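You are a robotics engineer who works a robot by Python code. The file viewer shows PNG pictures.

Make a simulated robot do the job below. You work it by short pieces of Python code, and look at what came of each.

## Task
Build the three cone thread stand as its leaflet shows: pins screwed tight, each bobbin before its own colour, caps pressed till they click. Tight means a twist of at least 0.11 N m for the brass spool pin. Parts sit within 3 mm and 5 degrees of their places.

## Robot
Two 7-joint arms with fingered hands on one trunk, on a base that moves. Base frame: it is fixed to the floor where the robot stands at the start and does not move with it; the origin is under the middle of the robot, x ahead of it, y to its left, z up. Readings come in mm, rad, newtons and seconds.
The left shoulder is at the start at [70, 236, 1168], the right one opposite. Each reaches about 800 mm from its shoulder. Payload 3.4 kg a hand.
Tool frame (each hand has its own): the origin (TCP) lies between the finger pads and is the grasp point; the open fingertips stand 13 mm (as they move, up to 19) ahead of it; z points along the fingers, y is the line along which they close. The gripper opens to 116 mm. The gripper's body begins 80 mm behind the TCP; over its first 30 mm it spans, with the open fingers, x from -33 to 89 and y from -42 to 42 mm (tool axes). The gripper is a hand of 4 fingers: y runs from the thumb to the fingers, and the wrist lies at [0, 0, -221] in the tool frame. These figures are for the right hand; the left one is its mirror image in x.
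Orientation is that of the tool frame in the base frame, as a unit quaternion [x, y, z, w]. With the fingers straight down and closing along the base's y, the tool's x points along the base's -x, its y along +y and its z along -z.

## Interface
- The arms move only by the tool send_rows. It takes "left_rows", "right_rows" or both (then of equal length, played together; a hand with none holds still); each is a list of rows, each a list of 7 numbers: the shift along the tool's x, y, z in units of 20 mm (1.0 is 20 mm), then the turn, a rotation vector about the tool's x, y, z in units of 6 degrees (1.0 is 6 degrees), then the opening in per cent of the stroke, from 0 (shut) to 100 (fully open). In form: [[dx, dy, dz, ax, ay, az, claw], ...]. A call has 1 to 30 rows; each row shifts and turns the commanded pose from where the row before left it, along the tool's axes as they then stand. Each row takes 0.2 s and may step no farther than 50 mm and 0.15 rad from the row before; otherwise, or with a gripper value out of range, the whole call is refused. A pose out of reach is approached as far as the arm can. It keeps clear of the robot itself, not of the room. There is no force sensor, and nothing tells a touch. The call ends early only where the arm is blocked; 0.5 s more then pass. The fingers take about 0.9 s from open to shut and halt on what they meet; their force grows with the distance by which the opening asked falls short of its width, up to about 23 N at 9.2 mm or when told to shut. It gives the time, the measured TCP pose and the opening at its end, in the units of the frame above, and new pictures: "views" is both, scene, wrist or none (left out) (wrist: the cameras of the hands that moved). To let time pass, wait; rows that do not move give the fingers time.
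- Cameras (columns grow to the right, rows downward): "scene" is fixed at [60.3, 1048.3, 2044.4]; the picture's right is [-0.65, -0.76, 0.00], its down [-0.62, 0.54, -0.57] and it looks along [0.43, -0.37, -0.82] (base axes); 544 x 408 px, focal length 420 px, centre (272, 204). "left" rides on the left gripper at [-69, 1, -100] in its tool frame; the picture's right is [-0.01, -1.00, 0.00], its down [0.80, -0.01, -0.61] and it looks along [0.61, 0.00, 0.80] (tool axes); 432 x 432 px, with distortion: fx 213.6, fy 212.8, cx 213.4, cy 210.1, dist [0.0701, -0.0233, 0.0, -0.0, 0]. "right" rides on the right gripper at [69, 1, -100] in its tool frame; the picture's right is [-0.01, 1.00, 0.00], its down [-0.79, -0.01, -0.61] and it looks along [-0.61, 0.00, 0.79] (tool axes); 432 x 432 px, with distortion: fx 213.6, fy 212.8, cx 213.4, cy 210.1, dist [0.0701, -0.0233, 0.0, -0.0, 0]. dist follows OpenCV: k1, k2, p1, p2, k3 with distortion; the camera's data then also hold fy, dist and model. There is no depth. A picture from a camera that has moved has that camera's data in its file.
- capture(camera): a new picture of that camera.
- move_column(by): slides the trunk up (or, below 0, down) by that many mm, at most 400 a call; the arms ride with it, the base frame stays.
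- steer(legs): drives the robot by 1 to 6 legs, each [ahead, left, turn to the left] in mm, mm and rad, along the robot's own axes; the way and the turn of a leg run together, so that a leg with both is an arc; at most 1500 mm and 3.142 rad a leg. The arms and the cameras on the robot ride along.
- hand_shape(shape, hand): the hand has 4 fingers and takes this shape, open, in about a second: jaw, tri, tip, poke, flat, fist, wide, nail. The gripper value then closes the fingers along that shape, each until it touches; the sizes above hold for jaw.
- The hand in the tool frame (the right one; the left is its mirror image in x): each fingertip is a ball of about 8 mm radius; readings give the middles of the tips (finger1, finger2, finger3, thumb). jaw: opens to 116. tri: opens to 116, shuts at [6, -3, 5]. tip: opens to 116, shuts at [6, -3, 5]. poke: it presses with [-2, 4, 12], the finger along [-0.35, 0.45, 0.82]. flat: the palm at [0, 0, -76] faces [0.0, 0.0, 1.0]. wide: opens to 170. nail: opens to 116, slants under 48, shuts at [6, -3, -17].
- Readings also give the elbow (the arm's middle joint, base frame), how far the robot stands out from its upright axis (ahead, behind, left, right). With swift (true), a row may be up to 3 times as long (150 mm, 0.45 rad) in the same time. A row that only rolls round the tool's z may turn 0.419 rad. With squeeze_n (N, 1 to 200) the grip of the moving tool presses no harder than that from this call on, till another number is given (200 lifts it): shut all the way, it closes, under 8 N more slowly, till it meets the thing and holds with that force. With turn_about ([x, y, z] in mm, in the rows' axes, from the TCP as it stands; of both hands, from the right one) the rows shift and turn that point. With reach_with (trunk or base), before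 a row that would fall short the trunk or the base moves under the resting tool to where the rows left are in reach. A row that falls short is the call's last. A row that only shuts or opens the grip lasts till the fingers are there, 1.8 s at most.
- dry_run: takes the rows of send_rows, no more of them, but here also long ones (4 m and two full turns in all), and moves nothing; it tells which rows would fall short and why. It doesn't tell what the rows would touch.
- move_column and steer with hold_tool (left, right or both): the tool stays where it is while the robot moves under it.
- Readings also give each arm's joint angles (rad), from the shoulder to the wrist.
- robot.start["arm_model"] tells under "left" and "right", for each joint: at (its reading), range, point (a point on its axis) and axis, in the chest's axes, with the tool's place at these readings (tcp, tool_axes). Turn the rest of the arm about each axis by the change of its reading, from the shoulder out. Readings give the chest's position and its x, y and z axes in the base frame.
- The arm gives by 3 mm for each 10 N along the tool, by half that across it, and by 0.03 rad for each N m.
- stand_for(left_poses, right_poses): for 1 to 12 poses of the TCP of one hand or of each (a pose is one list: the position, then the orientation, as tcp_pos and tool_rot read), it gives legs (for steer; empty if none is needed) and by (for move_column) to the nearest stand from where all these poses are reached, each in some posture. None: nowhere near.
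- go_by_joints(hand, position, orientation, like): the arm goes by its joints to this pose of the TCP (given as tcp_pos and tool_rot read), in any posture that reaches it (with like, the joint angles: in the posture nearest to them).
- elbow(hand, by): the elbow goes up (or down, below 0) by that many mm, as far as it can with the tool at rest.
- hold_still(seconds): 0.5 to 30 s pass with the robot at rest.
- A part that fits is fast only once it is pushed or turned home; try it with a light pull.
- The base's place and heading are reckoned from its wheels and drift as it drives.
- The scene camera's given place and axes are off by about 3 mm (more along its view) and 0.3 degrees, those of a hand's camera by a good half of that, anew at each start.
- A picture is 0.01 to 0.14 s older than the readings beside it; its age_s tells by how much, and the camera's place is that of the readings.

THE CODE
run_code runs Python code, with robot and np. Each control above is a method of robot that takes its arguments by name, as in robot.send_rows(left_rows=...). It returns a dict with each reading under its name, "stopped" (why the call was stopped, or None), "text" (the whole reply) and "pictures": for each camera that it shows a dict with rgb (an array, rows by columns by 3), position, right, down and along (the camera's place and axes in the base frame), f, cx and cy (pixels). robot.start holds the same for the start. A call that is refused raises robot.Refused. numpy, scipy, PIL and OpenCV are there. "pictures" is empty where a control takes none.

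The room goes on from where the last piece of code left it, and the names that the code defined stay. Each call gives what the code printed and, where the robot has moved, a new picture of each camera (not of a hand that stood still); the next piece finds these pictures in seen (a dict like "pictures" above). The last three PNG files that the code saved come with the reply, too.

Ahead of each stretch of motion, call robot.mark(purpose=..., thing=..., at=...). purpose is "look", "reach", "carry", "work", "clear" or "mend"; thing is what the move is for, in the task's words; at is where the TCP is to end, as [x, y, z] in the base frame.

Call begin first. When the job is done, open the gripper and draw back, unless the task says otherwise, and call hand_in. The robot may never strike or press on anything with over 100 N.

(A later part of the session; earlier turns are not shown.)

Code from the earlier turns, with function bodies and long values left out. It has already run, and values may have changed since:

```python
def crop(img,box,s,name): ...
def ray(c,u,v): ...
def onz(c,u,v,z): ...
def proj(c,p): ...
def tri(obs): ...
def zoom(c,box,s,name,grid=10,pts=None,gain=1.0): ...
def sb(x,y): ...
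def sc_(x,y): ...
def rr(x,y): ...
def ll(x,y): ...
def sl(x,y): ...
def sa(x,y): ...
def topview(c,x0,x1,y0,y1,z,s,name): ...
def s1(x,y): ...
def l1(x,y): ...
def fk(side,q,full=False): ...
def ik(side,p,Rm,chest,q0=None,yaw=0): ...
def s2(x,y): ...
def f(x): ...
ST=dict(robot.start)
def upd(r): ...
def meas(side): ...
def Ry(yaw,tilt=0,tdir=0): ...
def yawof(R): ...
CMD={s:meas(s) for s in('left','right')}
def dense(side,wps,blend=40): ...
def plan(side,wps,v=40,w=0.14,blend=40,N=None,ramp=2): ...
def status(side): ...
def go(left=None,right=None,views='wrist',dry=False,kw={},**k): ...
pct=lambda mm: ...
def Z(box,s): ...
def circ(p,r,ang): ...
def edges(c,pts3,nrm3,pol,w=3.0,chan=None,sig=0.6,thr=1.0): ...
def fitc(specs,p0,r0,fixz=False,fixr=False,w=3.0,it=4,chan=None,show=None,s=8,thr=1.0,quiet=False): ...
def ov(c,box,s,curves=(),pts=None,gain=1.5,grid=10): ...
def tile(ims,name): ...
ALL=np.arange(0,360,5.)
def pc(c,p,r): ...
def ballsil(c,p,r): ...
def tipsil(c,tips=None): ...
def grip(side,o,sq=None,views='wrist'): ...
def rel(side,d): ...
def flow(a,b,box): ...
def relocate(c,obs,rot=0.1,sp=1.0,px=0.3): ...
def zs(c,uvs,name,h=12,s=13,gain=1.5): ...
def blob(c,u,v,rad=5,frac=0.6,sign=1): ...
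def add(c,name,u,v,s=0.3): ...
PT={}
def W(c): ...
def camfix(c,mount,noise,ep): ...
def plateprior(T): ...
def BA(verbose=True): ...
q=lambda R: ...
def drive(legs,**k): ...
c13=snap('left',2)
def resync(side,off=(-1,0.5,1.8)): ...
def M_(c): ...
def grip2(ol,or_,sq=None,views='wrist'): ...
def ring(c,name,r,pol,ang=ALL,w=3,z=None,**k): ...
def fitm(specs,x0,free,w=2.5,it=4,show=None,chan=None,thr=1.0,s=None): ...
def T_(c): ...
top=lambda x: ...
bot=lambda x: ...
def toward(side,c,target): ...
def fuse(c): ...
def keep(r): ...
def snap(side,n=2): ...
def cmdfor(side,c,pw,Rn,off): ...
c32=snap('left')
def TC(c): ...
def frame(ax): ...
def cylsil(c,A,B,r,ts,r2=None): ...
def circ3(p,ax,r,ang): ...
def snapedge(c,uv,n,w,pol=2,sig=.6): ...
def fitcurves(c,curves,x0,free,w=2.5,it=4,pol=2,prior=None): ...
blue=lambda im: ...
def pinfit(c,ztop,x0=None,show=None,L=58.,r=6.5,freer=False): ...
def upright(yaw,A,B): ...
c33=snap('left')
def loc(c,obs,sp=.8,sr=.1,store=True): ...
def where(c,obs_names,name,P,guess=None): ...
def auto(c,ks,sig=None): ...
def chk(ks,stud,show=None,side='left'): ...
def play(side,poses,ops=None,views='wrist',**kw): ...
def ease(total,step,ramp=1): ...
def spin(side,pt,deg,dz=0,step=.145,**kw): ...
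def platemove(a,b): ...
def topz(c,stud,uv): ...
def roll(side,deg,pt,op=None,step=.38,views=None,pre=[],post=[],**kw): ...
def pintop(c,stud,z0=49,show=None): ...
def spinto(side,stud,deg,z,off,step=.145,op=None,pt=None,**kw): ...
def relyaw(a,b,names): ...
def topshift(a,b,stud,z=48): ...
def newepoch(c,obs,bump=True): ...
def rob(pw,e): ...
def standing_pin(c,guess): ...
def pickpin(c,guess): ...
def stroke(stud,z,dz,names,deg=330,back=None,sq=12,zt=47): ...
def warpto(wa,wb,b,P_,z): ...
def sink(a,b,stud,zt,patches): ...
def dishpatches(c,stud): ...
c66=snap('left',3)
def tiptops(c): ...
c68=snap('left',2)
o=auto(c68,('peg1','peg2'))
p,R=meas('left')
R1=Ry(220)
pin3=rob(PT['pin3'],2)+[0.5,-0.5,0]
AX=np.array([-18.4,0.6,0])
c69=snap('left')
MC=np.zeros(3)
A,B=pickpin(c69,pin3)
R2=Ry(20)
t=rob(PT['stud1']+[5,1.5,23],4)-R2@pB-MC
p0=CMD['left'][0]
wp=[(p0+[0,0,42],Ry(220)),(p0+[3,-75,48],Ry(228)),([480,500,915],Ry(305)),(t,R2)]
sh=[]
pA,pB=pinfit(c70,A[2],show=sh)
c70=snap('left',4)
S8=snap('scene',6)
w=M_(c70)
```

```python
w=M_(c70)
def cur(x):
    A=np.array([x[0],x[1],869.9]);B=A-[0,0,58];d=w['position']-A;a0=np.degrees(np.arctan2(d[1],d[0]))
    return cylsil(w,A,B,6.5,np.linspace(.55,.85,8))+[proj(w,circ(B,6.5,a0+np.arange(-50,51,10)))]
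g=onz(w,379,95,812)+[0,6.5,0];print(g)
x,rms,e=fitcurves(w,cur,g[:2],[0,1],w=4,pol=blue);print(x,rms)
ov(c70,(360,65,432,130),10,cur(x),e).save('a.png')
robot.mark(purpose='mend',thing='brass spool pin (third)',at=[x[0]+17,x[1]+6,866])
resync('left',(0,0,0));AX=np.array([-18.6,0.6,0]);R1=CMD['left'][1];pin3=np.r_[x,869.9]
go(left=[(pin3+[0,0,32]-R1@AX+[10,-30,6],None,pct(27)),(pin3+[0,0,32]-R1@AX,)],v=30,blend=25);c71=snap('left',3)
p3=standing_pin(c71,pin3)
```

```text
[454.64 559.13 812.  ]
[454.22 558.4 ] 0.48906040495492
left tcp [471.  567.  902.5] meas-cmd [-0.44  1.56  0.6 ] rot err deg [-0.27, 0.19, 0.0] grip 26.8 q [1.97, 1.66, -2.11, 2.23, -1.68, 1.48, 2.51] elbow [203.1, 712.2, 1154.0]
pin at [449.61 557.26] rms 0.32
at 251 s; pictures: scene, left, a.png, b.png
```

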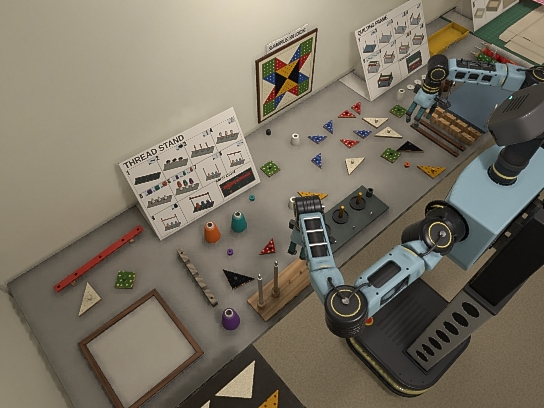

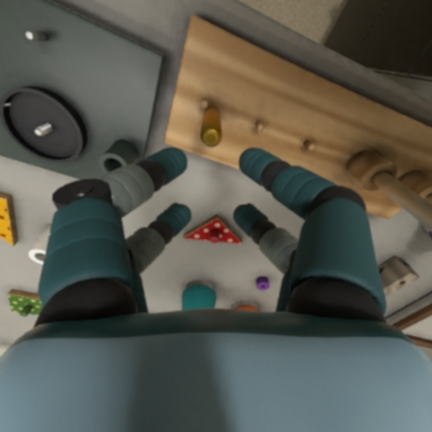

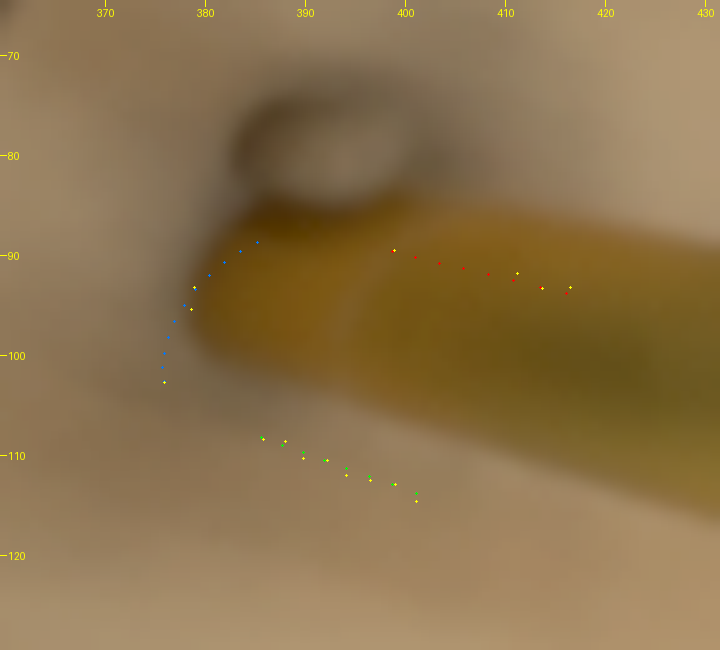

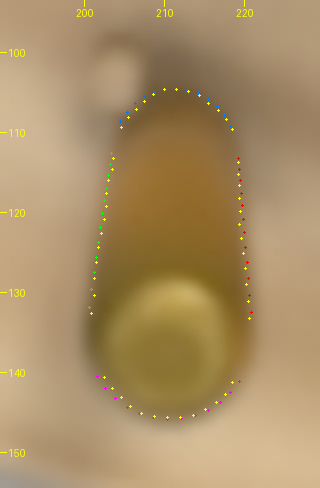

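```python
AX=np.array([-18.6,0.5,0])
p=p3;w=M_(c71);d=p-[0,0,5]-(w['tcp']+w['R']@AX);print('delta',d)
go(left=[(rel('left',d*[1,1,.3]),),(rel('left',d),)],v=12,blend=6);c72=snap('left',4)
sh=[];A,B=pinfit(c72,M_(c72)['tcp'][2]-869.9,show=sh);tile(sh,'a.png')
```

```text
delta [ -4.44  -2.49 -36.94]
left tcp [467.7 565.4 866.6] meas-cmd [0.7  2.45 1.64] rot err deg [-0.15, 0.21, 0.0] grip 26.8 q [1.89, 1.64, -2.16, 2.22, -1.75, 1.37, 2.53] elbow [208.6, 707.7, 1153.9]
top [-18.61   1.25  -3.63] bottom [-18.43   1.04  54.37] r 6.5 rms 0.33
at 253 s; pictures: scene, left, a.png
```

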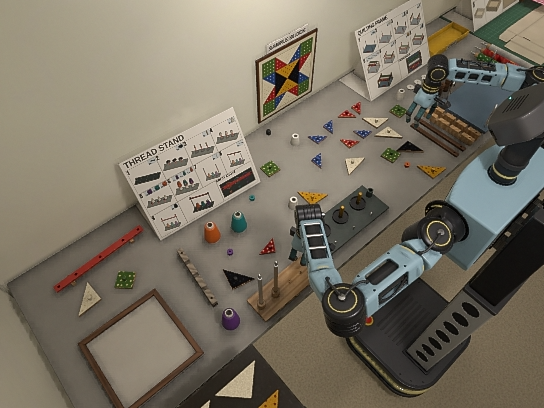

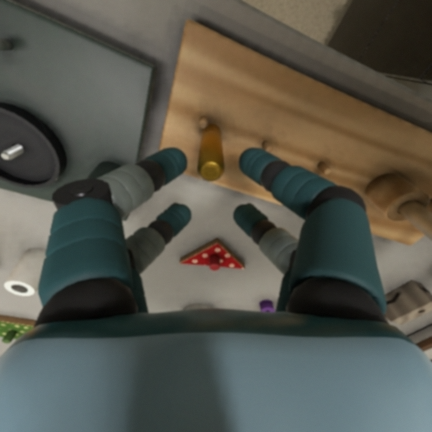

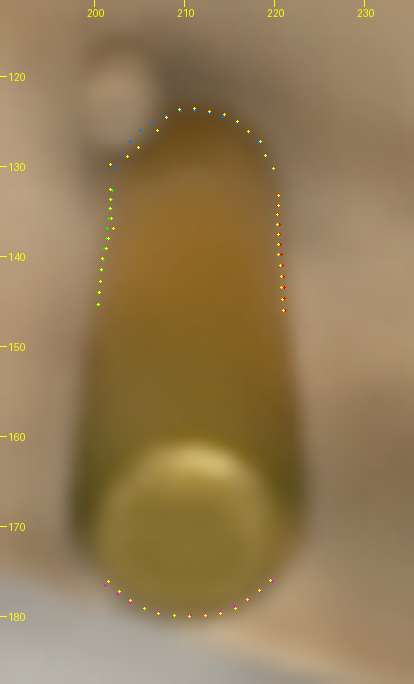

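```python
grip('left',0,sq=7);c73=snap('left');A1,B1=pinfit(c73,A[2]);print(ST['left_fingertips'])
go(left=[(rel('left',[0,0,42]),)],v=15);c74=snap('left',3);print(ST['left_fingertips'])
sh=[];pA,pB=pinfit(c74,A[2],show=sh);sh.append(ov(c73,(170,102,260,190),7.7,gain=1.6));tile(sh,'a.png')
```

```text
left tcp [466.7 563.7 864.5] meas-cmd [-0.3   0.75 -0.46] rot err deg [-0.15, 0.21, 0.0] grip 6.2 q [1.89, 1.64, -2.17, 2.22, -1.76, 1.36, 2.53] elbow [207.2, 709.8, 1157.7]
top [-17.66   1.61  -3.63] bottom [-18.01   1.11  54.37] r 6.5 rms 0.22
[[-19.0, 14.1, 5.9], [18.4, 6.3, 3.8], [19.1, -5.9, 4.0], [-19.0, -11.9, 3.3]]
left tcp [466.9 564.2 907.9] meas-cmd [-0.1   1.25  0.94] rot err deg [-0.15, 0.21, 0.0] grip 6.3 q [1.94, 1.67, -2.06, 2.26, -1.68, 1.5, 2.52] elbow [198.9, 710.8, 1154.9]
[[-19.0, 14.1, 5.9], [18.4, 6.3, 3.8], [19.0, -6.6, 3.2], [-18.9, -10.8, 4.1]]
top [-17.62   1.66  -3.63] bottom [-17.86   0.98  54.37] r 6.5 rms 0.2
at 256 s; pictures: scene, left, a.png
```

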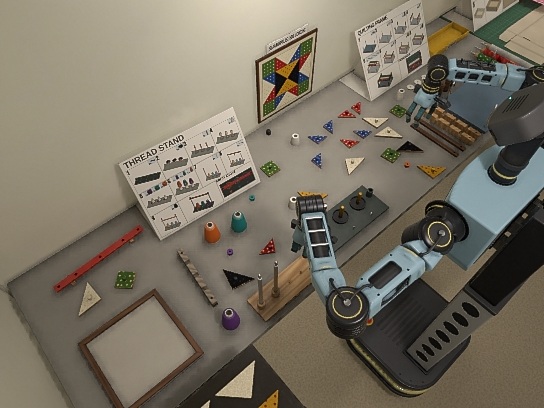

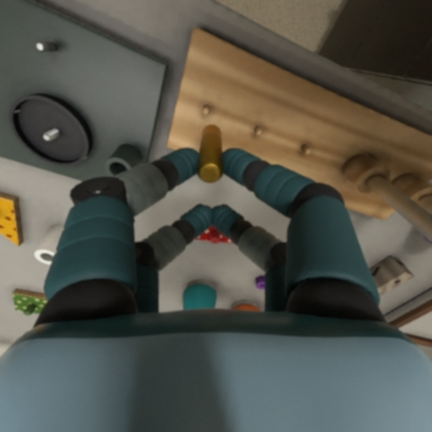

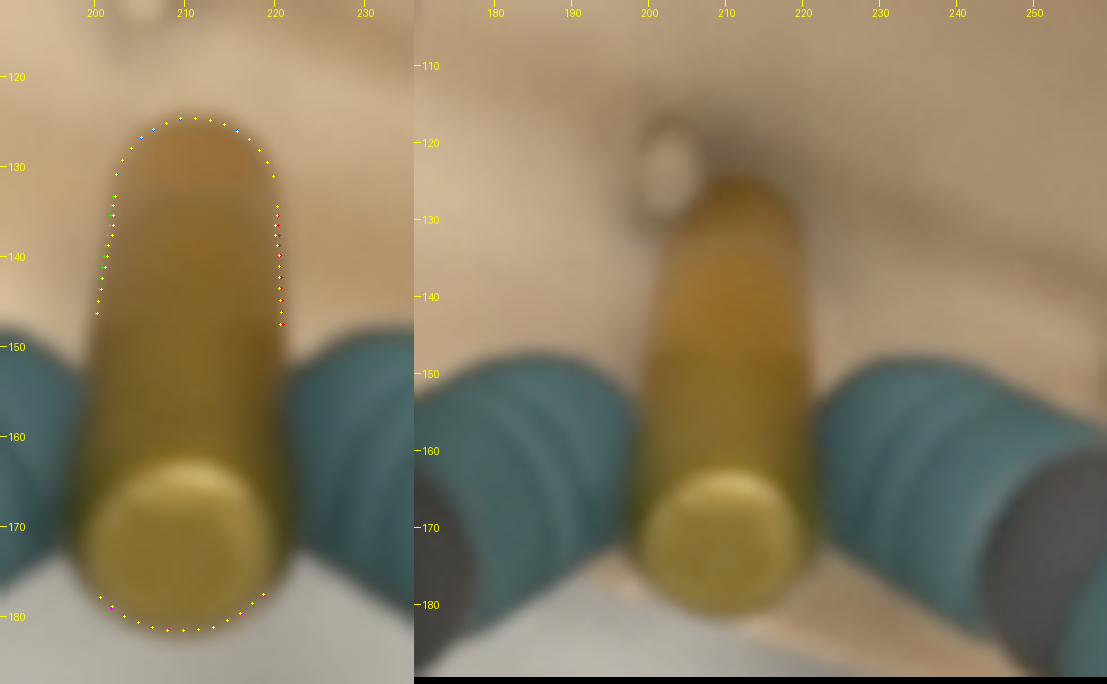

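```python
pA,pB=pinfit(c74,-5.5)
o=auto(c74,('peg1','stud1'));w=loc(c74,o,sp=1.5,store=False)
robot.mark(purpose='carry',thing='brass spool pin (third)',at=[525,442,874])
t=cmdfor('left',c74,PT['stud1']+[4.5,1.6,22],w['R'],pB)
go(left=[((t+CMD['left'][0])/2+[0,0,6],),(t,)],v=30,blend=60);c75=snap('left',3)
sh=[];pA,pB=pinfit(c75,-5.5,show=sh);tile(sh,'a.png')
o=auto(c75,('peg1','sockL'));o['stud1']=(*blob(c75,*proj(W(c75),PT['stud1']),5,.75),.6);w=loc(c75,o,sp=1.5,store=False)
zs(c75,[v[:2] for v in o.values()],'b.png',h=14,s=11);print('foot-stud',w['tcp']+w['R']@pB-PT['stud1'])
```

```text
top [-18.75   1.62  -5.5 ] bottom [-18.34   1.    52.5 ] r 6.5 rms 0.28
loc [-0.75 -0.51 -0.38  0.   -0.   -0.02] res {'peg1': [0.0, 0.0], 'stud1': [-0.0, -0.0]}
left tcp [529.1 443.8 900.8] meas-cmd [-1.6   1.21 -1.6 ] rot err deg [-0.02, 0.11, 0.11] grip 6.2 q [1.89, 1.11, -2.07, 2.11, -1.56, 1.32, 2.9] elbow [335.8, 667.6, 1199.7]
top [-19.91   1.45  -5.5 ] bottom [-18.35   0.68  52.5 ] r 6.5 rms 0.39
loc [-1.26 -0.78  0.58 -0.01  0.01  0.03] res {'peg1': [-0.0, -0.0], 'sockL': [0.0, -0.2], 'stud1': [-0.2, 0.7]}
foot-stud [ 3.39  1.21 20.6 ]
at 258 s; pictures: scene, left, a.png, b.png
```

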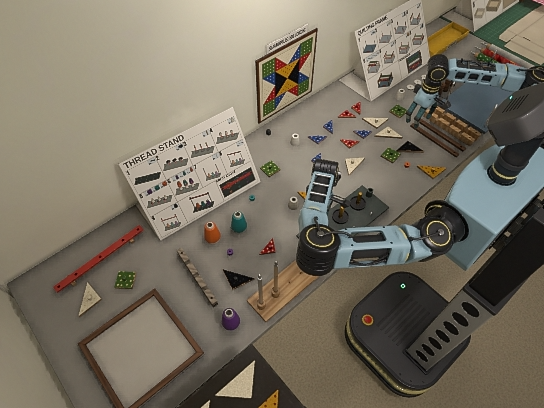

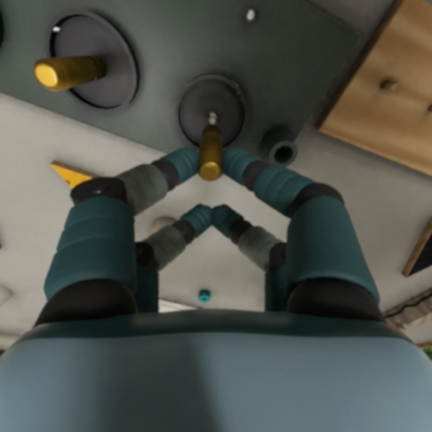

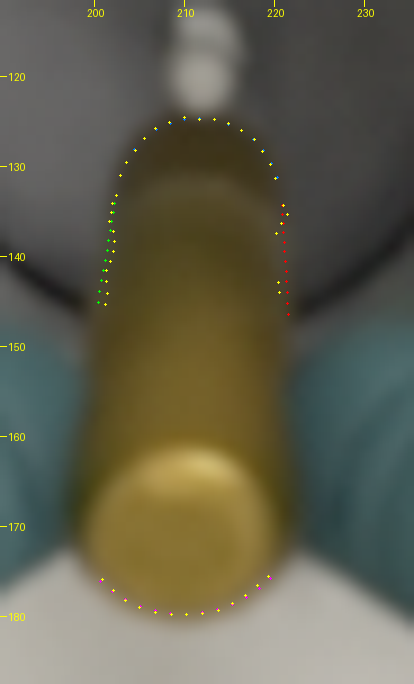

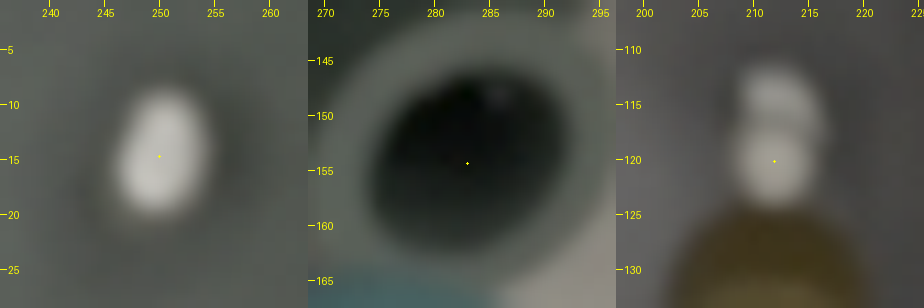

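```python
pB=np.array([-18.4,0.85,52.5]);pA=np.array([-18.7,1.5,-5.5])
t=cmdfor('left',c75,PT['stud1']+[0,0,2.5],w['R'],pB)
go(left=[(t+[0,0,8],),(t,)],v=10,blend=6); c76=snap('left',3)
o=auto(c76,('peg1',));w=W(c76)
x=fitc([(w,np.arange(130,330,5.),1)],PT['sockL'],6.8,fixz=True,fixr=True,w=3.5,quiet=True);o['sockL']=(*proj(w,x[:3]),.5)
w=loc(c76,o,sp=1.5,store=False);print('foot-stud',w['tcp']+w['R']@pB-PT['stud1'])
t_=TC(c76)
tile([ov(w,(194,115,230,150),18,[proj(t_,circ3(pB,pB-pA,6.5,ALL)),pc(w,PT['stud1']-[0,0,13.5],3),pc(w,PT['stud1'],2.5)],gain=1.6),ov(w,(265,150,315,200),12,[pc(w,PT['sockL'],6.8)])],'b.png')
```

```text
left tcp [527.1 442.4 885.2] meas-cmd [-0.2   0.86  0.9 ] rot err deg [-0.02, 0.11, 0.0] grip 6.2 q [1.85, 1.1, -2.08, 2.12, -1.6, 1.28, 2.91] elbow [339.5, 667.8, 1191.0]
loc [-1.7  -0.95 -0.84 -0.01  0.01 -0.  ] res {'peg1': [0.0, -0.0], 'sockL': [-0.1, -0.1]}
foot-stud [0.56 0.48 3.39]
at 259 s; pictures: scene, left, b.png
```

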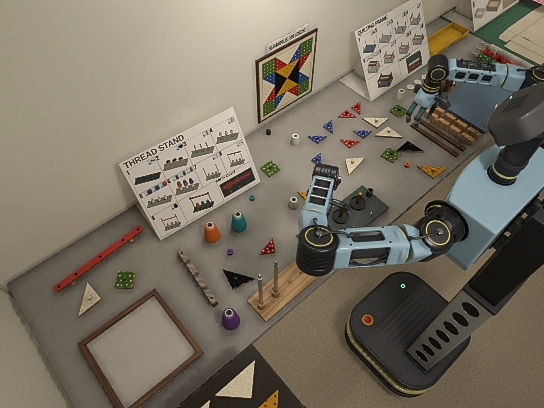

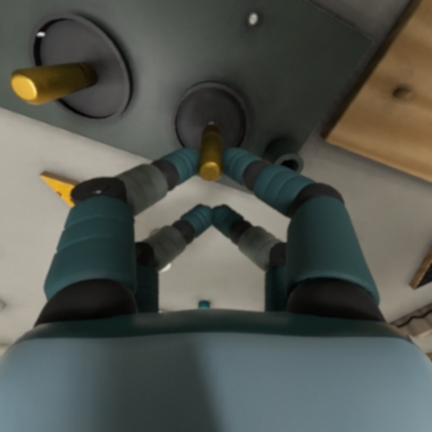

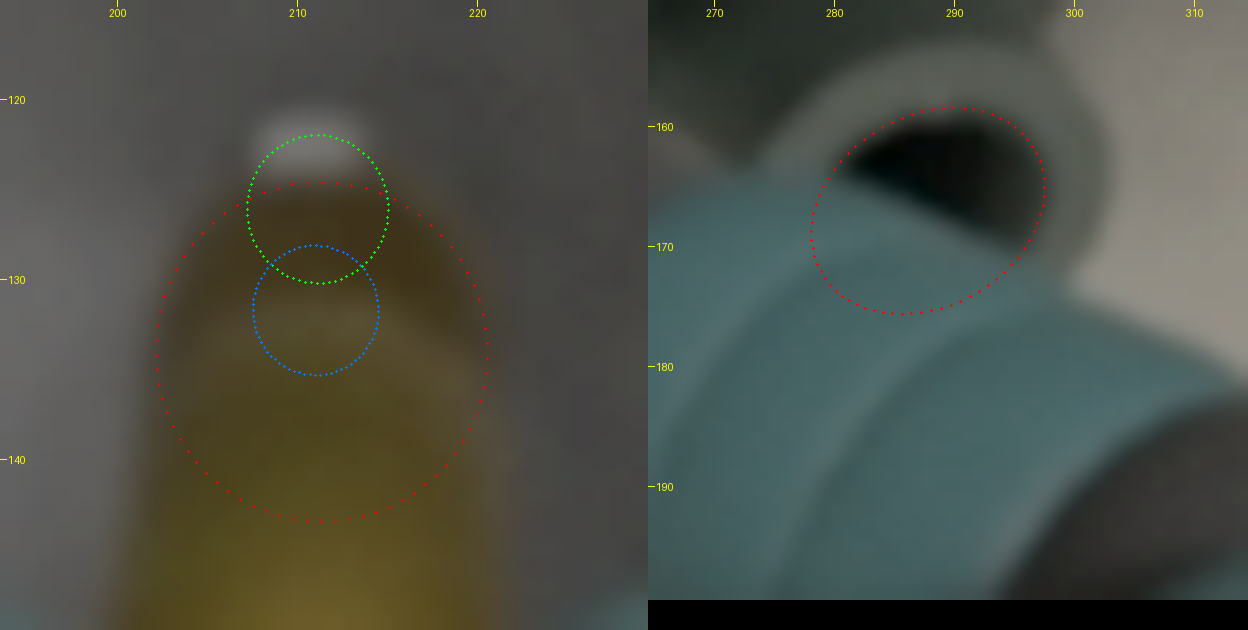

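```python
robot.mark(purpose='work',thing='brass spool pin (third)',at=[525,442,870])
go(left=[(rel('left',[-0.8,-0.6,-2]),),(rel('left',[-0.8,-0.6,-13.2]),)],v=4,blend=1);c77=snap('left',3)
o=auto(c77,('peg1',));w=loc(c77,o,sp=1.2,store=False)
sh=[];A,B=pinfit(c77,-6,x0=[-18.7,1.5,-18.4,1,6.5],show=sh);print(w['tcp']+w['R']@B-PT['stud1'],w['tcp']+w['R']@A-PT['stud1']);tile(sh,'a.png')
print(flow(c76,c77,(198,158,224,184)),ST['left_fingertips'])
```

```text
left tcp [526.5 442.3 874.7] meas-cmd [0.   1.36 3.6 ] rot err deg [-0.02, 0.11, 0.0] grip 6.3 q [1.82, 1.1, -2.09, 2.11, -1.62, 1.26, 2.92] elbow [341.2, 668.5, 1191.6]
loc [-1.47 -1.06  0.04 -0.01  0.01  0.01] res {'peg1': [-0.0, -0.0]}
top [-19.65   1.23  -6.  ] bottom [-18.8    0.77  52.  ] r 6.5 rms 0.44
[-0.34  0.02 -6.14] [-0.82 -0.66 51.86]
(array([0.81, 0.47]), 0.84) [[-19.8, 12.8, 4.3], [18.4, 6.3, 3.8], [19.0, -6.6, 3.2], [-18.9, -10.8, 4.1]]
at 261 s; pictures: scene, left, a.png
```

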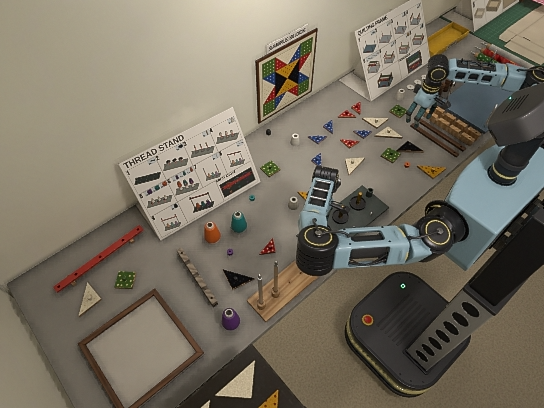

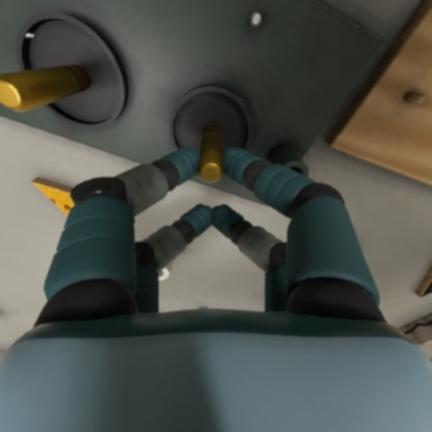

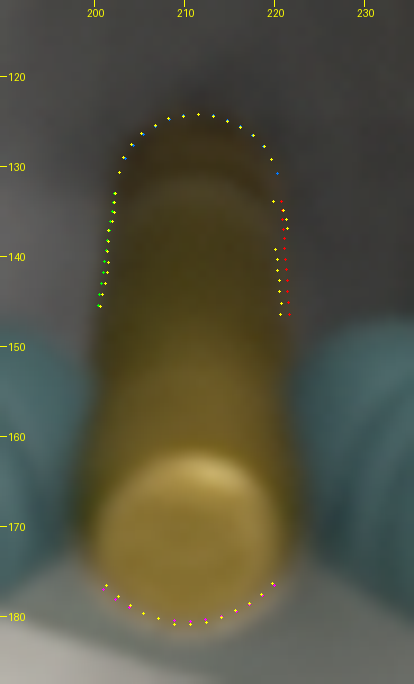

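```python
pt=np.array([-18.8,1.0,0]);OFF=PT['stud1']-(CMD['left'][0]+CMD['left'][1]@pt);OFF[2]=0.5;print(OFF)
z0=CMD['left'][0][2]+OFF[2]-PT['stud1'][2];print(z0)
spinto('left','stud1',-330,z0-1.0,OFF,step=.21,pt=pt,squeeze_n=12);c78=snap('left');print(ST['left_fingertips'],tiptops(c78))
grip('left',pct(24));c79=snap('left',3)
w=W(c79);print([(k,proj(w,PT[k])) for k in PT if k[:3] in('peg','stu','soc')])
```

```text
[-1.29 -1.78  0.5 ]
43.20114986586157
left tcp [520.1 449.9 871.3] meas-cmd [-0.34  1.32  1.2 ] rot err deg [0.01, 0.26, -0.34] grip 6.5 q [1.87, 1.13, -2.14, 2.13, -1.62, 1.25, -2.86] elbow [332.5, 672.3, 1191.4]
[[-19.8, 12.8, 4.3], [19.2, 5.2, 3.4], [18.9, -5.2, 2.8], [-18.9, -10.8, 4.1]] (array([147.8, 147.8]), np.float64(0.0))
left tcp [519.2 449.9 871.3] meas-cmd [-1.24  1.32  1.2 ] rot err deg [0.01, 0.26, -0.24] grip 25.2 q [1.86, 1.13, -2.14, 2.13, -1.62, 1.25, -2.86] elbow [333.0, 674.3, 1191.6]
[('peg1', array([298.18,  62.82])), ('peg2', array([ 190.3 , -153.06])), ('peg3', array([ 5081.49, 14694.6 ])), ('sockL', array([260.09, 205.09])), ('sockR', array([378078.46, 467658.57])), ('stud1', array([209.67, 137.63])), ('stud2', array([ 87.29, -14.32])), ('stud3', array([450.84, 542.02]))]
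at 268 s; pictures: scene, left
```

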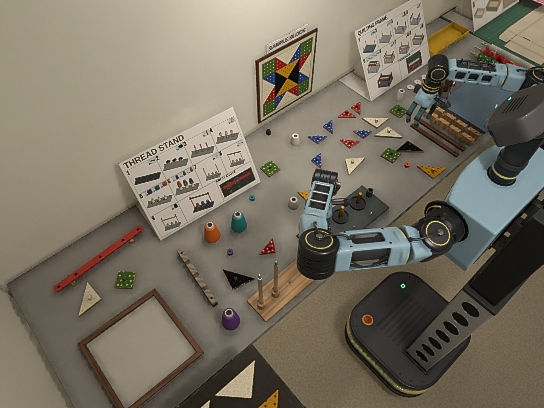

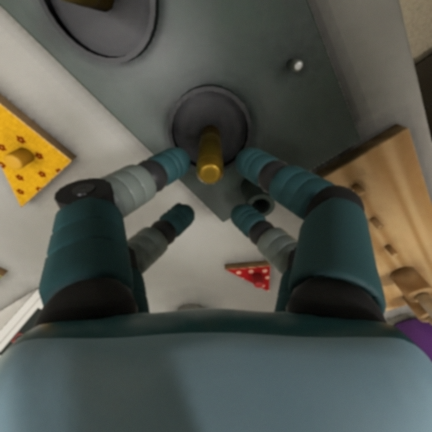

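```python
o=auto(c79,('peg1',));w=loc(c79,o,sp=1.2,store=False);print('axis in tool',w['R'].T@(PT['stud1']+[0,0,45]-w['tcp']),'tcp-cmd',w['tcp']-CMD['left'][0])
A,B=pinfit(c79,-5.3);pintop(c79,'stud1',48.3)
pat3=[(PT['peg1'],11,None),(PT['sockL'],10,None)]+dishpatches(c79,'stud1')+[(onz(w,118,58,818),12,(0,1)),(onz(w,156,15,818),12,(1,0)),(onz(w,50,20,818),12,(1,1)),(onz(w,398,128,812),12,None),(onz(w,250,272,803),14,None),(onz(w,68,157,803),12,None)]
AX=np.array([-18.6,0.8,0]);OFF=np.array([-1.6,-1.2,1.0])
c80,c81=stroke('stud1',42.5,-1.2,('peg1',),zt=48,sq=10)
sink(c79,c81,'stud1',48.3,pat3)
```

```text
loc [-0.51 -0.83 -0.11 -0.    0.    0.01] res {'peg1': [-0.0, -0.0]}
axis in tool [-18.55   1.67  -2.4 ] tcp-cmd [-1.87 -1.61  0.86]
top [-17.98   1.24  -5.3 ] bottom [-18.13   1.84  52.7 ] r 6.5 rms 0.52
pin top above stud top 48.82 rms 0.55
left tcp [525.8 442.5 871. ] meas-cmd [-0.88  2.39  1.1 ] rot err deg [-0.06, 0.34, -0.23] grip 24.7 q [1.74, 1.11, -2.02, 2.1, -1.65, 1.28, 2.91] elbow [341.7, 668.3, 1183.7]
top [-18.94   1.05  -5.5 ] bottom [-18.35   0.95  52.5 ] r 6.5 rms 0.39
left tcp [525.5 442.5 871.3] meas-cmd [-1.18  2.39  1.4 ] rot err deg [-0.06, 0.34, -0.25] grip 6.2 q [1.74, 1.11, -2.02, 2.1, -1.66, 1.28, 2.91] elbow [341.7, 668.3, 1183.7]
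left tcp [519.9 448.4 871.4] meas-cmd [-0.87  0.69  2.7 ] rot err deg [0.05, 0.15, -0.49] grip 6.6 q [1.84, 1.12, -2.13, 2.13, -1.64, 1.24, -2.85] elbow [334.4, 669.9, 1193.1]
top [-17.66   0.91  -5.5 ] bottom [-18.04   1.38  52.5 ] r 6.5 rms 0.48
left tcp [519.8 449.3 871.7] meas-cmd [-0.97  1.59  3.  ] rot err deg [0.05, 0.15, -0.34] grip 24.9 q [1.84, 1.12, -2.13, 2.13, -1.64, 1.24, -2.86] elbow [337.0, 670.8, 1191.4]
loc [-0.54 -0.67 -0.06 -0.01  0.01  0.01] res {'peg1': [-0.0, -0.0]}
axis in tool [-18.37   0.62  -1.96] tcp-cmd [-1.49 -1.58  2.73]
sank 1.01 side 0.33 0.98 patches 13 rms 2.08 dpose [-0.18  0.07 -0.39  0.02 -0.03 -0.07]
at 282 s; pictures: scene
```

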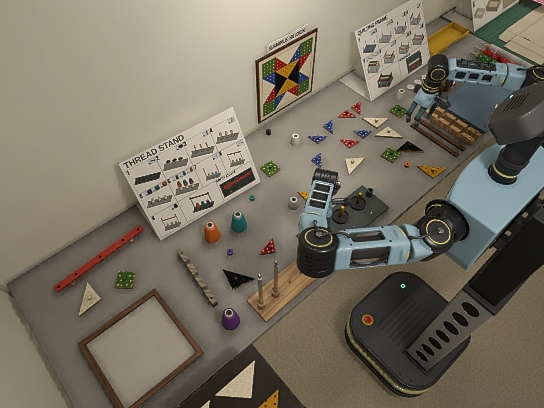

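```python
OFF=np.array([-1.5,-1.3,3.0])
c82,c83=stroke('stud1',42,-1.4,('peg1',),zt=47.2,sq=10)
sink(c81,c83,'stud1',47.4,pat3);print(tiptops(c82))
OFF[2]=W(c83)['tcp'][2]-CMD['left'][0][2]
c84,c85=stroke('stud1',41,-1.4,('peg1',),zt=46.3,sq=10)
sink(c83,c85,'stud1',46.5,pat3);print(tiptops(c84));pintop(c85,'stud1',46)
```

```text
left tcp [525.8 442.4 868.5] meas-cmd [-0.78  2.19  1.1 ] rot err deg [0.07, 0.25, -0.25] grip 25.0 q [1.77, 1.1, -2.04, 2.11, -1.64, 1.28, 2.91] elbow [341.6, 669.7, 1182.4]
top [-17.85   0.62  -5.2 ] bottom [-18.11   0.69  52.8 ] r 6.5 rms 0.26
left tcp [525.8 442.2 868.4] meas-cmd [-0.78  1.99  1.  ] rot err deg [-0.04, 0.23, -0.47] grip 6.3 q [1.77, 1.1, -2.04, 2.11, -1.64, 1.28, 2.91] elbow [341.6, 669.7, 1182.4]
left tcp [520.5 450.  868.8] meas-cmd [-0.17  2.19  2.8 ] rot err deg [-0.2, 0.16, -0.49] grip 7.1 q [1.85, 1.13, -2.14, 2.13, -1.63, 1.24, -2.86] elbow [334.9, 673.0, 1187.8]
top [-17.1   0.4  -5.2] bottom [-17.67   0.57  52.8 ] r 6.5 rms 0.45
left tcp [520.  449.8 868.5] meas-cmd [-0.67  1.99  2.5 ] rot err deg [-0.26, 0.01, -0.34] grip 25.2 q [1.85, 1.13, -2.14, 2.13, -1.64, 1.24, -2.86] elbow [334.9, 673.0, 1187.8]
loc [-1.02 -1.12 -0.08 -0.01  0.01  0.02] res {'peg1': [0.0, -0.1]}
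axis in tool [-18.05   0.81  -5.42] tcp-cmd [-1.74 -1.82  1.91]
sank 0.77 side 0.13 0.97 patches 12 rms 3.43 dpose [-0.03  0.04  0.24 -0.05  0.01  0.01]
(array([148.1, 148.2]), np.float64(-0.0))
left tcp [525.  442.2 871.7] meas-cmd [-1.58  1.99  4.22] rot err deg [-0.02, 0.11, -0.58] grip 26.3 q [1.76, 1.11, -2.03, 2.11, -1.64, 1.28, 2.91] elbow [340.7, 668.1, 1181.2]
top [-18.73   0.77  -5.3 ] bottom [-18.19   0.49  52.7 ] r 6.5 rms 0.43
left tcp [525.  442.1 871.7] meas-cmd [-1.58  1.89  4.22] rot err deg [-0.02, 0.11, -0.81] grip 8.1 q [1.76, 1.11, -2.03, 2.11, -1.64, 1.28, 2.9] elbow [344.0, 667.5, 1182.6]
left tcp [519.8 449.  870.2] meas-cmd [-0.87  1.19  4.12] rot err deg [0.11, 0.3, -0.6] grip 6.3 q [1.87, 1.12, -2.16, 2.13, -1.62, 1.24, -2.86] elbow [335.9, 671.7, 1195.5]
top [-17.64   0.29  -5.3 ] bottom [-17.92   0.87  52.7 ] r 6.5 rms 0.44
left tcp [519.6 449.2 870.4] meas-cmd [-1.07  1.39  4.32] rot err deg [0.11, 0.3, -0.49] grip 23.0 q [1.87, 1.12, -2.16, 2.13, -1.62, 1.24, -2.86] elbow [335.9, 671.7, 1195.5]
loc [-0.83 -0.49  0.05 -0.01  0.01  0.01] res {'peg1': [0.0, -0.0]}
axis in tool [-18.13   0.47  -3.28] tcp-cmd [-1.41 -1.99  3.99]
sank 1.06 side -0.07 0.98 patches 13 rms 3.03 dpose [-0.3   0.28 -1.05 -0.02 -0.08 -0.  ]
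(array([147.8, 148.1]), np.float64(-0.3))
pin top above stud top 47.05 rms 0.44
at 308 s; pictures: scene
```

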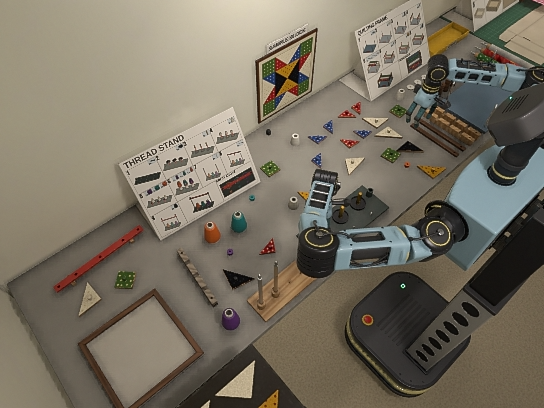

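```python
AX=np.array([-18.9,0.7,0]);OFF=np.array([-1.5,-1.6,4.0])
spinto('left','stud1',330,40.5,OFF,step=.32);s=snap('left');A,B=pinfit(s,-5.3)
grip('left',0,sq=10,views=None)
spinto('left','stud1',-180,39.9,OFF,step=.21);c86=snap('left');A,B=pinfit(c86,-5.3);print(tiptops(c86))
spinto('left','stud1',-75,39.7,OFF,step=.145,squeeze_n=200);c87=snap('left');A,B=pinfit(c87,-5.3);print(tiptops(c87))
tile([ov(c,(170,102,260,190),6,gain=2) for c in(c86,c87)],'a.png')
```

```text
left tcp [526.2 441.8 868.8] meas-cmd [-0.7   1.28  3.9 ] rot err deg [0.23, 0.04, -0.7] grip 23.1 q [1.7, 1.11, -1.99, 2.1, -1.68, 1.29, 2.91] elbow [341.1, 668.4, 1176.3]
top [-17.19   0.88  -5.3 ] bottom [-18.11   0.99  52.7 ] r 6.5 rms 0.43
left tcp [526.1 442.2 868.5] meas-cmd [-0.8   1.68  3.6 ] rot err deg [0.23, 0.04, -0.81] grip 4.1 q [1.7, 1.11, -1.99, 2.1, -1.68, 1.29, 2.91] elbow [341.1, 668.4, 1176.3]
left tcp [491.9 427.5 866. ] meas-cmd [-0.06  1.47  1.7 ] rot err deg [-0.04, 0.23, -0.7] grip 5.2 q [1.81, 1.13, -2.11, 2.24, -1.69, 1.26, -0.12] elbow [335.0, 673.7, 1186.7]
top [-16.04   1.27  -5.3 ] bottom [-17.31   1.07  52.7 ] r 6.5 rms 0.43
(array([148. , 145.8]), np.float64(2.3))
left tcp [502.4 445.1 866.4] meas-cmd [ 4.49 -3.18  2.3 ] rot err deg [0.2, -0.11, -0.68] grip 4.6 q [1.81, 1.18, -2.11, 2.21, -1.7, 1.26, -1.51] elbow [323.4, 677.3, 1184.9]
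top [-18.18   1.4   -5.3 ] bottom [-15.58  -1.64  52.7 ] r 6.5 rms 0.56
(array([148.4, 144.9]), np.float64(3.5))
at 321 s; pictures: scene, left, a.png
```

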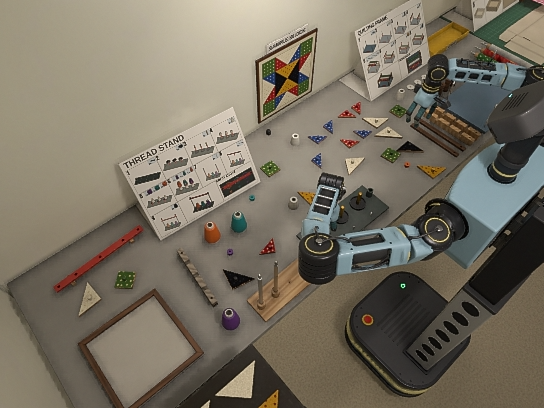

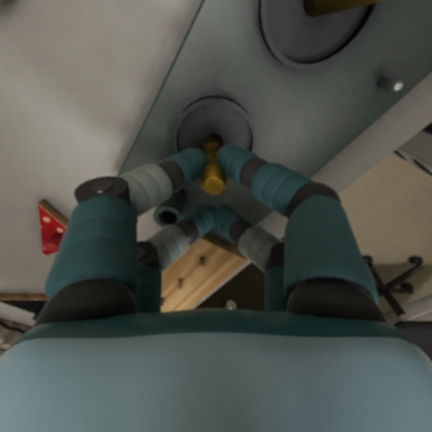

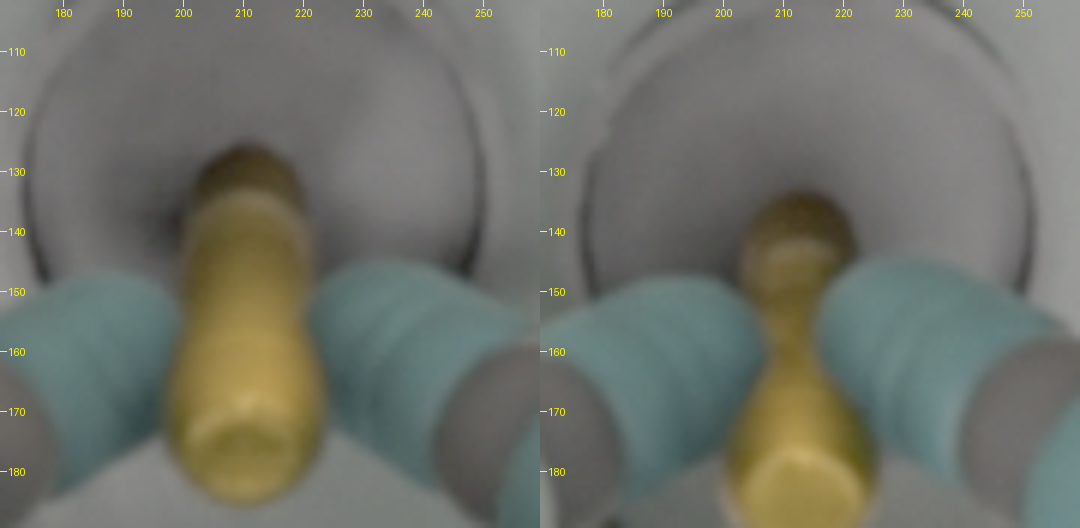

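```python
robot.mark(purpose='clear',thing='brass spool pin (third)',at=[505,447,915])
grip('left',pct(30));c88=snap('left',2)
w=W(c88);print([(k,proj(w,PT[k])) for k in PT if k[:3] in('peg','stu','soc')])
# size of the sleeves from earlier pictures
w=M_(c13)
def conecur(w,x):
    "x: X,Y,z0,h,r0,r1,rhole"
    B=np.array([x[0],x[1],x[2]]);A=B+[0,0,x[3]];d=w['position']-A;a0=np.degrees(np.arctan2(d[1],d[0]))
    return [proj(w,circ(B,x[4],a0+np.arange(-60,61,6))),proj(w,circ(A,x[5],a0+np.arange(100,261,6)))]+cylsil(w,B,A,x[4],np.linspace(.15,.85,8),x[5])
x=np.array([878,217.7,798,36,17,13,7.])
tile([ov(w,(40,105,120,185),8,conecur(w,x)+[pc(w,x[:3]+[0,0,x[3]],x[6])],gain=1),ov(c33,(370,195,432,260),9,gain=1)],'a.png')
```

```text
left tcp [497.1 451.5 867.9] meas-cmd [-0.81  3.22  3.8 ] rot err deg [0.15, 0.05, -0.58] grip 30.9 q [1.81, 1.19, -2.11, 2.22, -1.7, 1.27, -1.51] elbow [322.2, 677.1, 1182.6]
[('peg1', array([281.17, 186.17])), ('peg2', array([404.5,  71.7])), ('peg3', array([372.97,  74.22])), ('sockL', array([167.43, 209.89])), ('sockR', array([-3668457.81,  5034748.35])), ('stud1', array([214.35, 139.14])), ('stud2', array([333.28, -27.05])), ('stud3', array([-497.53, 1302.37]))]
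at 322 s; pictures: scene, left, a.png
```

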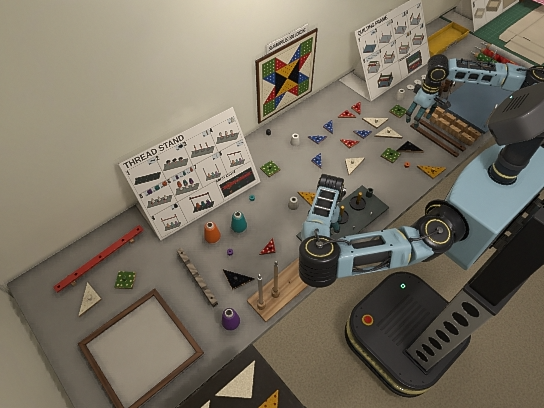

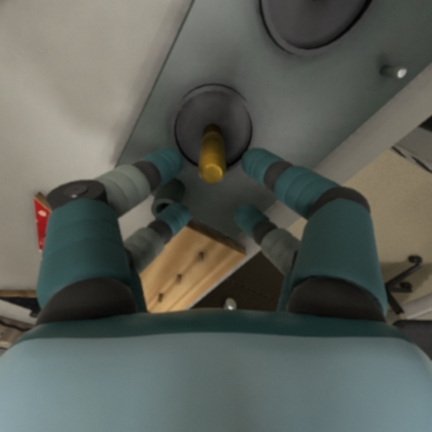

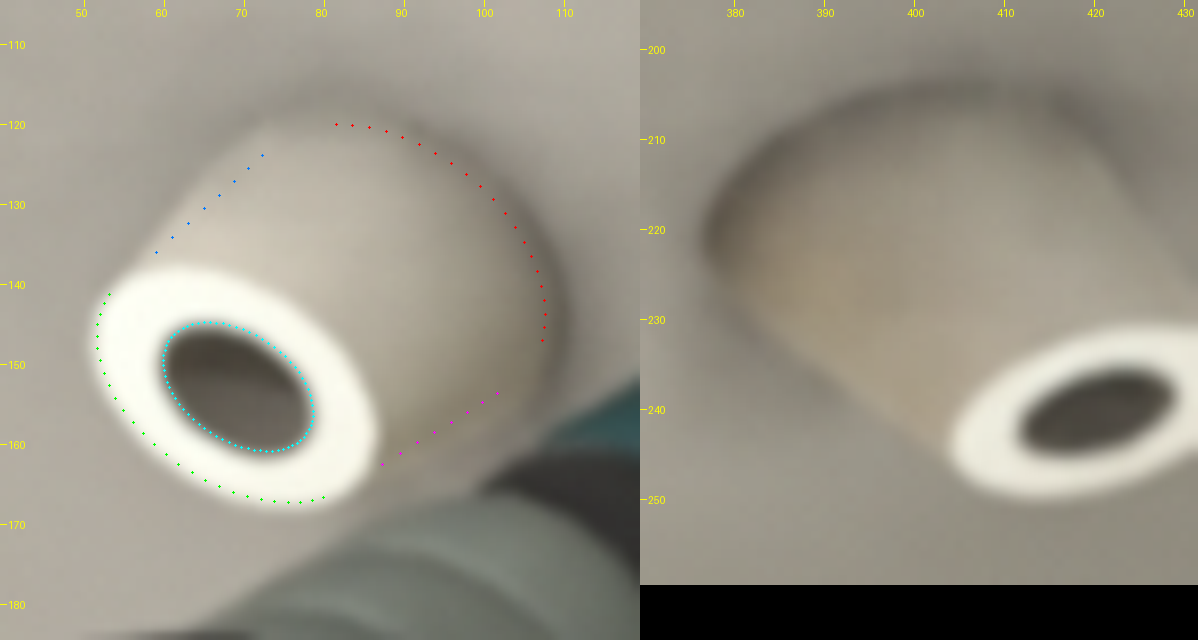

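```python
resync('left',(0,0,0))
robot.mark(purpose='reach',thing='cone holder sleeve (first)',at=[659,430,826])
s1=tri([(M_(c66),*blob(c66,197.5,293,6,.5,-1)),(M_(c33),*blob(c33,420,240,10,.5,-1)),(M_(c32),*blob(c32,228,296,7,.5,-1))]);print(s1);s1=s1[0]
p0=CMD['left'][0]
go(left=[(p0+[0,0,48],Ry(135),pct(40)),([610,437,912],Ry(172),pct(50)),([s1[0],s1[1],872],Ry(180),pct(50))],blend=25,v=35);c89=snap('left',3)
w=M_(c89);x=fitc([(w,ALL,-1)],[s1[0],s1[1],s1[2]],13.5,fixz=True,show='a.png')
h=fitc([(w,ALL,1)],[s1[0],s1[1],s1[2]],6.9,fixz=True,show='b.png')
```

```text
(array([658.23, 429.29, 835.2 ]), [0.7, 0.5, 0.8])
left tcp [658.2 428.6 871.1] meas-cmd [-0.03 -0.69 -0.9 ] rot err deg [0.11, 0.11, -0.46] grip 49.3 q [1.73, 0.71, -2.03, 1.48, -1.41, 1.24, -0.86] elbow [420.4, 593.3, 1191.3]
circle [657.64, 430.13, 835.2, 13.08] rms px 0.08 n 72
circle [657.75, 430.09, 835.2, 7.15] rms px 0.07 n 72
at 325 s; pictures: scene, left, a.png, b.png
```

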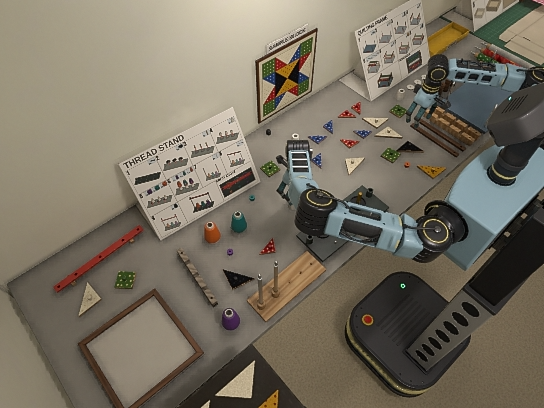

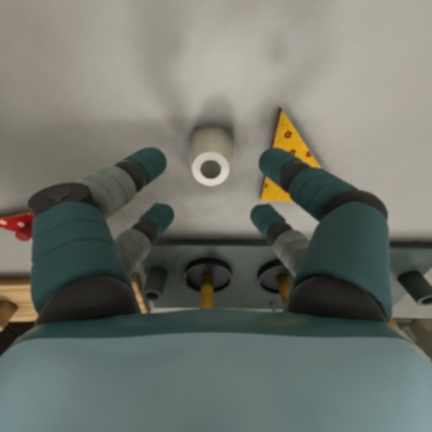

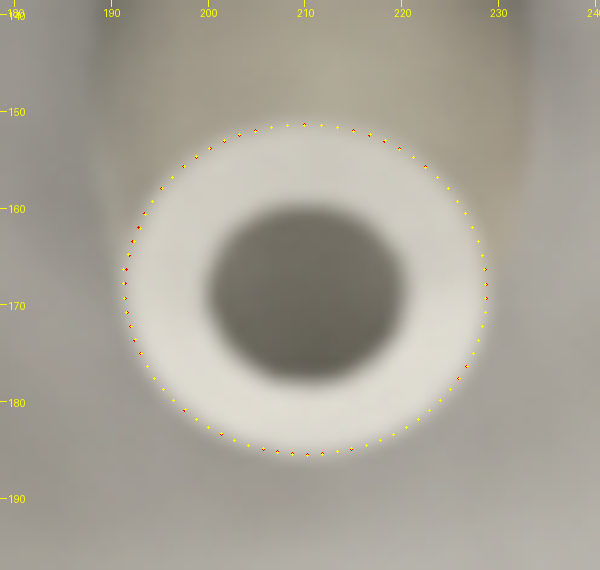

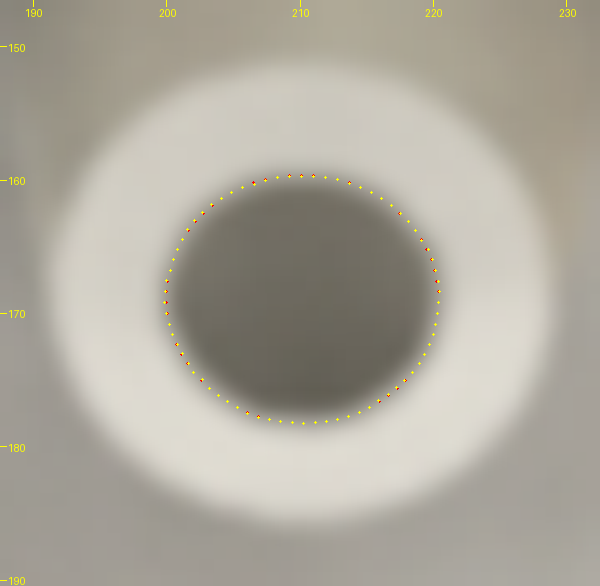

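```python
CEN={'left':np.array([0.5,0.6,0]),'right':np.array([0.,0.,0])}
w=M_(c89);d=np.r_[x[:2],825]-(w['tcp']+w['R']@CEN['left']);print(d)
go(left=[(rel('left',d*[1,1,.4]),),(rel('left',d),None,pct(44))],v=16,blend=6);c90=snap('left')
def ringfit(c,p,r=13.08,rh=7.15,show=None,free=[0,1,2],ang=ALL,cam=None,w=3):
    w_=M_(c) if cam is None else cam
    return fitm([(w_,ang,-1,lambda x:(x[:3],r)),(w_,ALL,1,lambda x:(x[:3],rh))],p,free,w=w,show=show)
sh=[];y=ringfit(c90,x[:3],show=sh);w=M_(c90);print('in tool',w['R'].T@(y-w['tcp']))
grip('left',0,sq=8,views=None)
robot.mark(purpose='carry',thing='cone holder sleeve (first)',at=[508,436,843])
go(left=[(rel('left',[0,0,25]),)],v=12);c91=snap('left',3);print(ST['left_fingertips'])
w=M_(c91);y2=ringfit(c91,y+[0,0,25],show=sh);print('in tool',w['R'].T@(y2-w['tcp']));sh.append(ov(c91,(160,130,265,235),5));tile(sh,'a.png')
```

```text
[ -0.01   1.13 -46.22]
left tcp [657.4 428.  824.9] meas-cmd [-0.82 -2.42 -0.88] rot err deg [0.11, 0.11, -0.46] grip 43.9 q [1.64, 0.68, -2.04, 1.42, -1.45, 1.16, -0.87] elbow [424.5, 588.9, 1169.1]
fit [657.62, 429.62, 834.46] rms 0.13 n 144
in tool [ 0.3   1.49 -9.83]
left tcp [657.9 428.2 824.4] meas-cmd [-0.32 -2.22 -1.38] rot err deg [0.11, 0.11, -0.46] grip 7.1 q [1.64, 0.68, -2.04, 1.42, -1.45, 1.15, -0.87] elbow [424.5, 588.9, 1169.1]
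left tcp [659.2 428.3 850.1] meas-cmd [ 0.98 -2.12 -0.68] rot err deg [0.0, 0.11, -0.46] grip 6.4 q [1.68, 0.7, -2.04, 1.45, -1.44, 1.19, -0.87] elbow [420.2, 591.8, 1183.2]
[[-19.2, 11.0, 4.1], [18.9, 13.0, 4.0], [18.7, -12.3, 3.6], [-18.9, -7.2, 4.4]]
fit [658.28, 430.11, 861.23] rms 0.16 n 144
in tool [  0.53   1.78 -11.15]
at 330 s; pictures: scene, left, a.png
```

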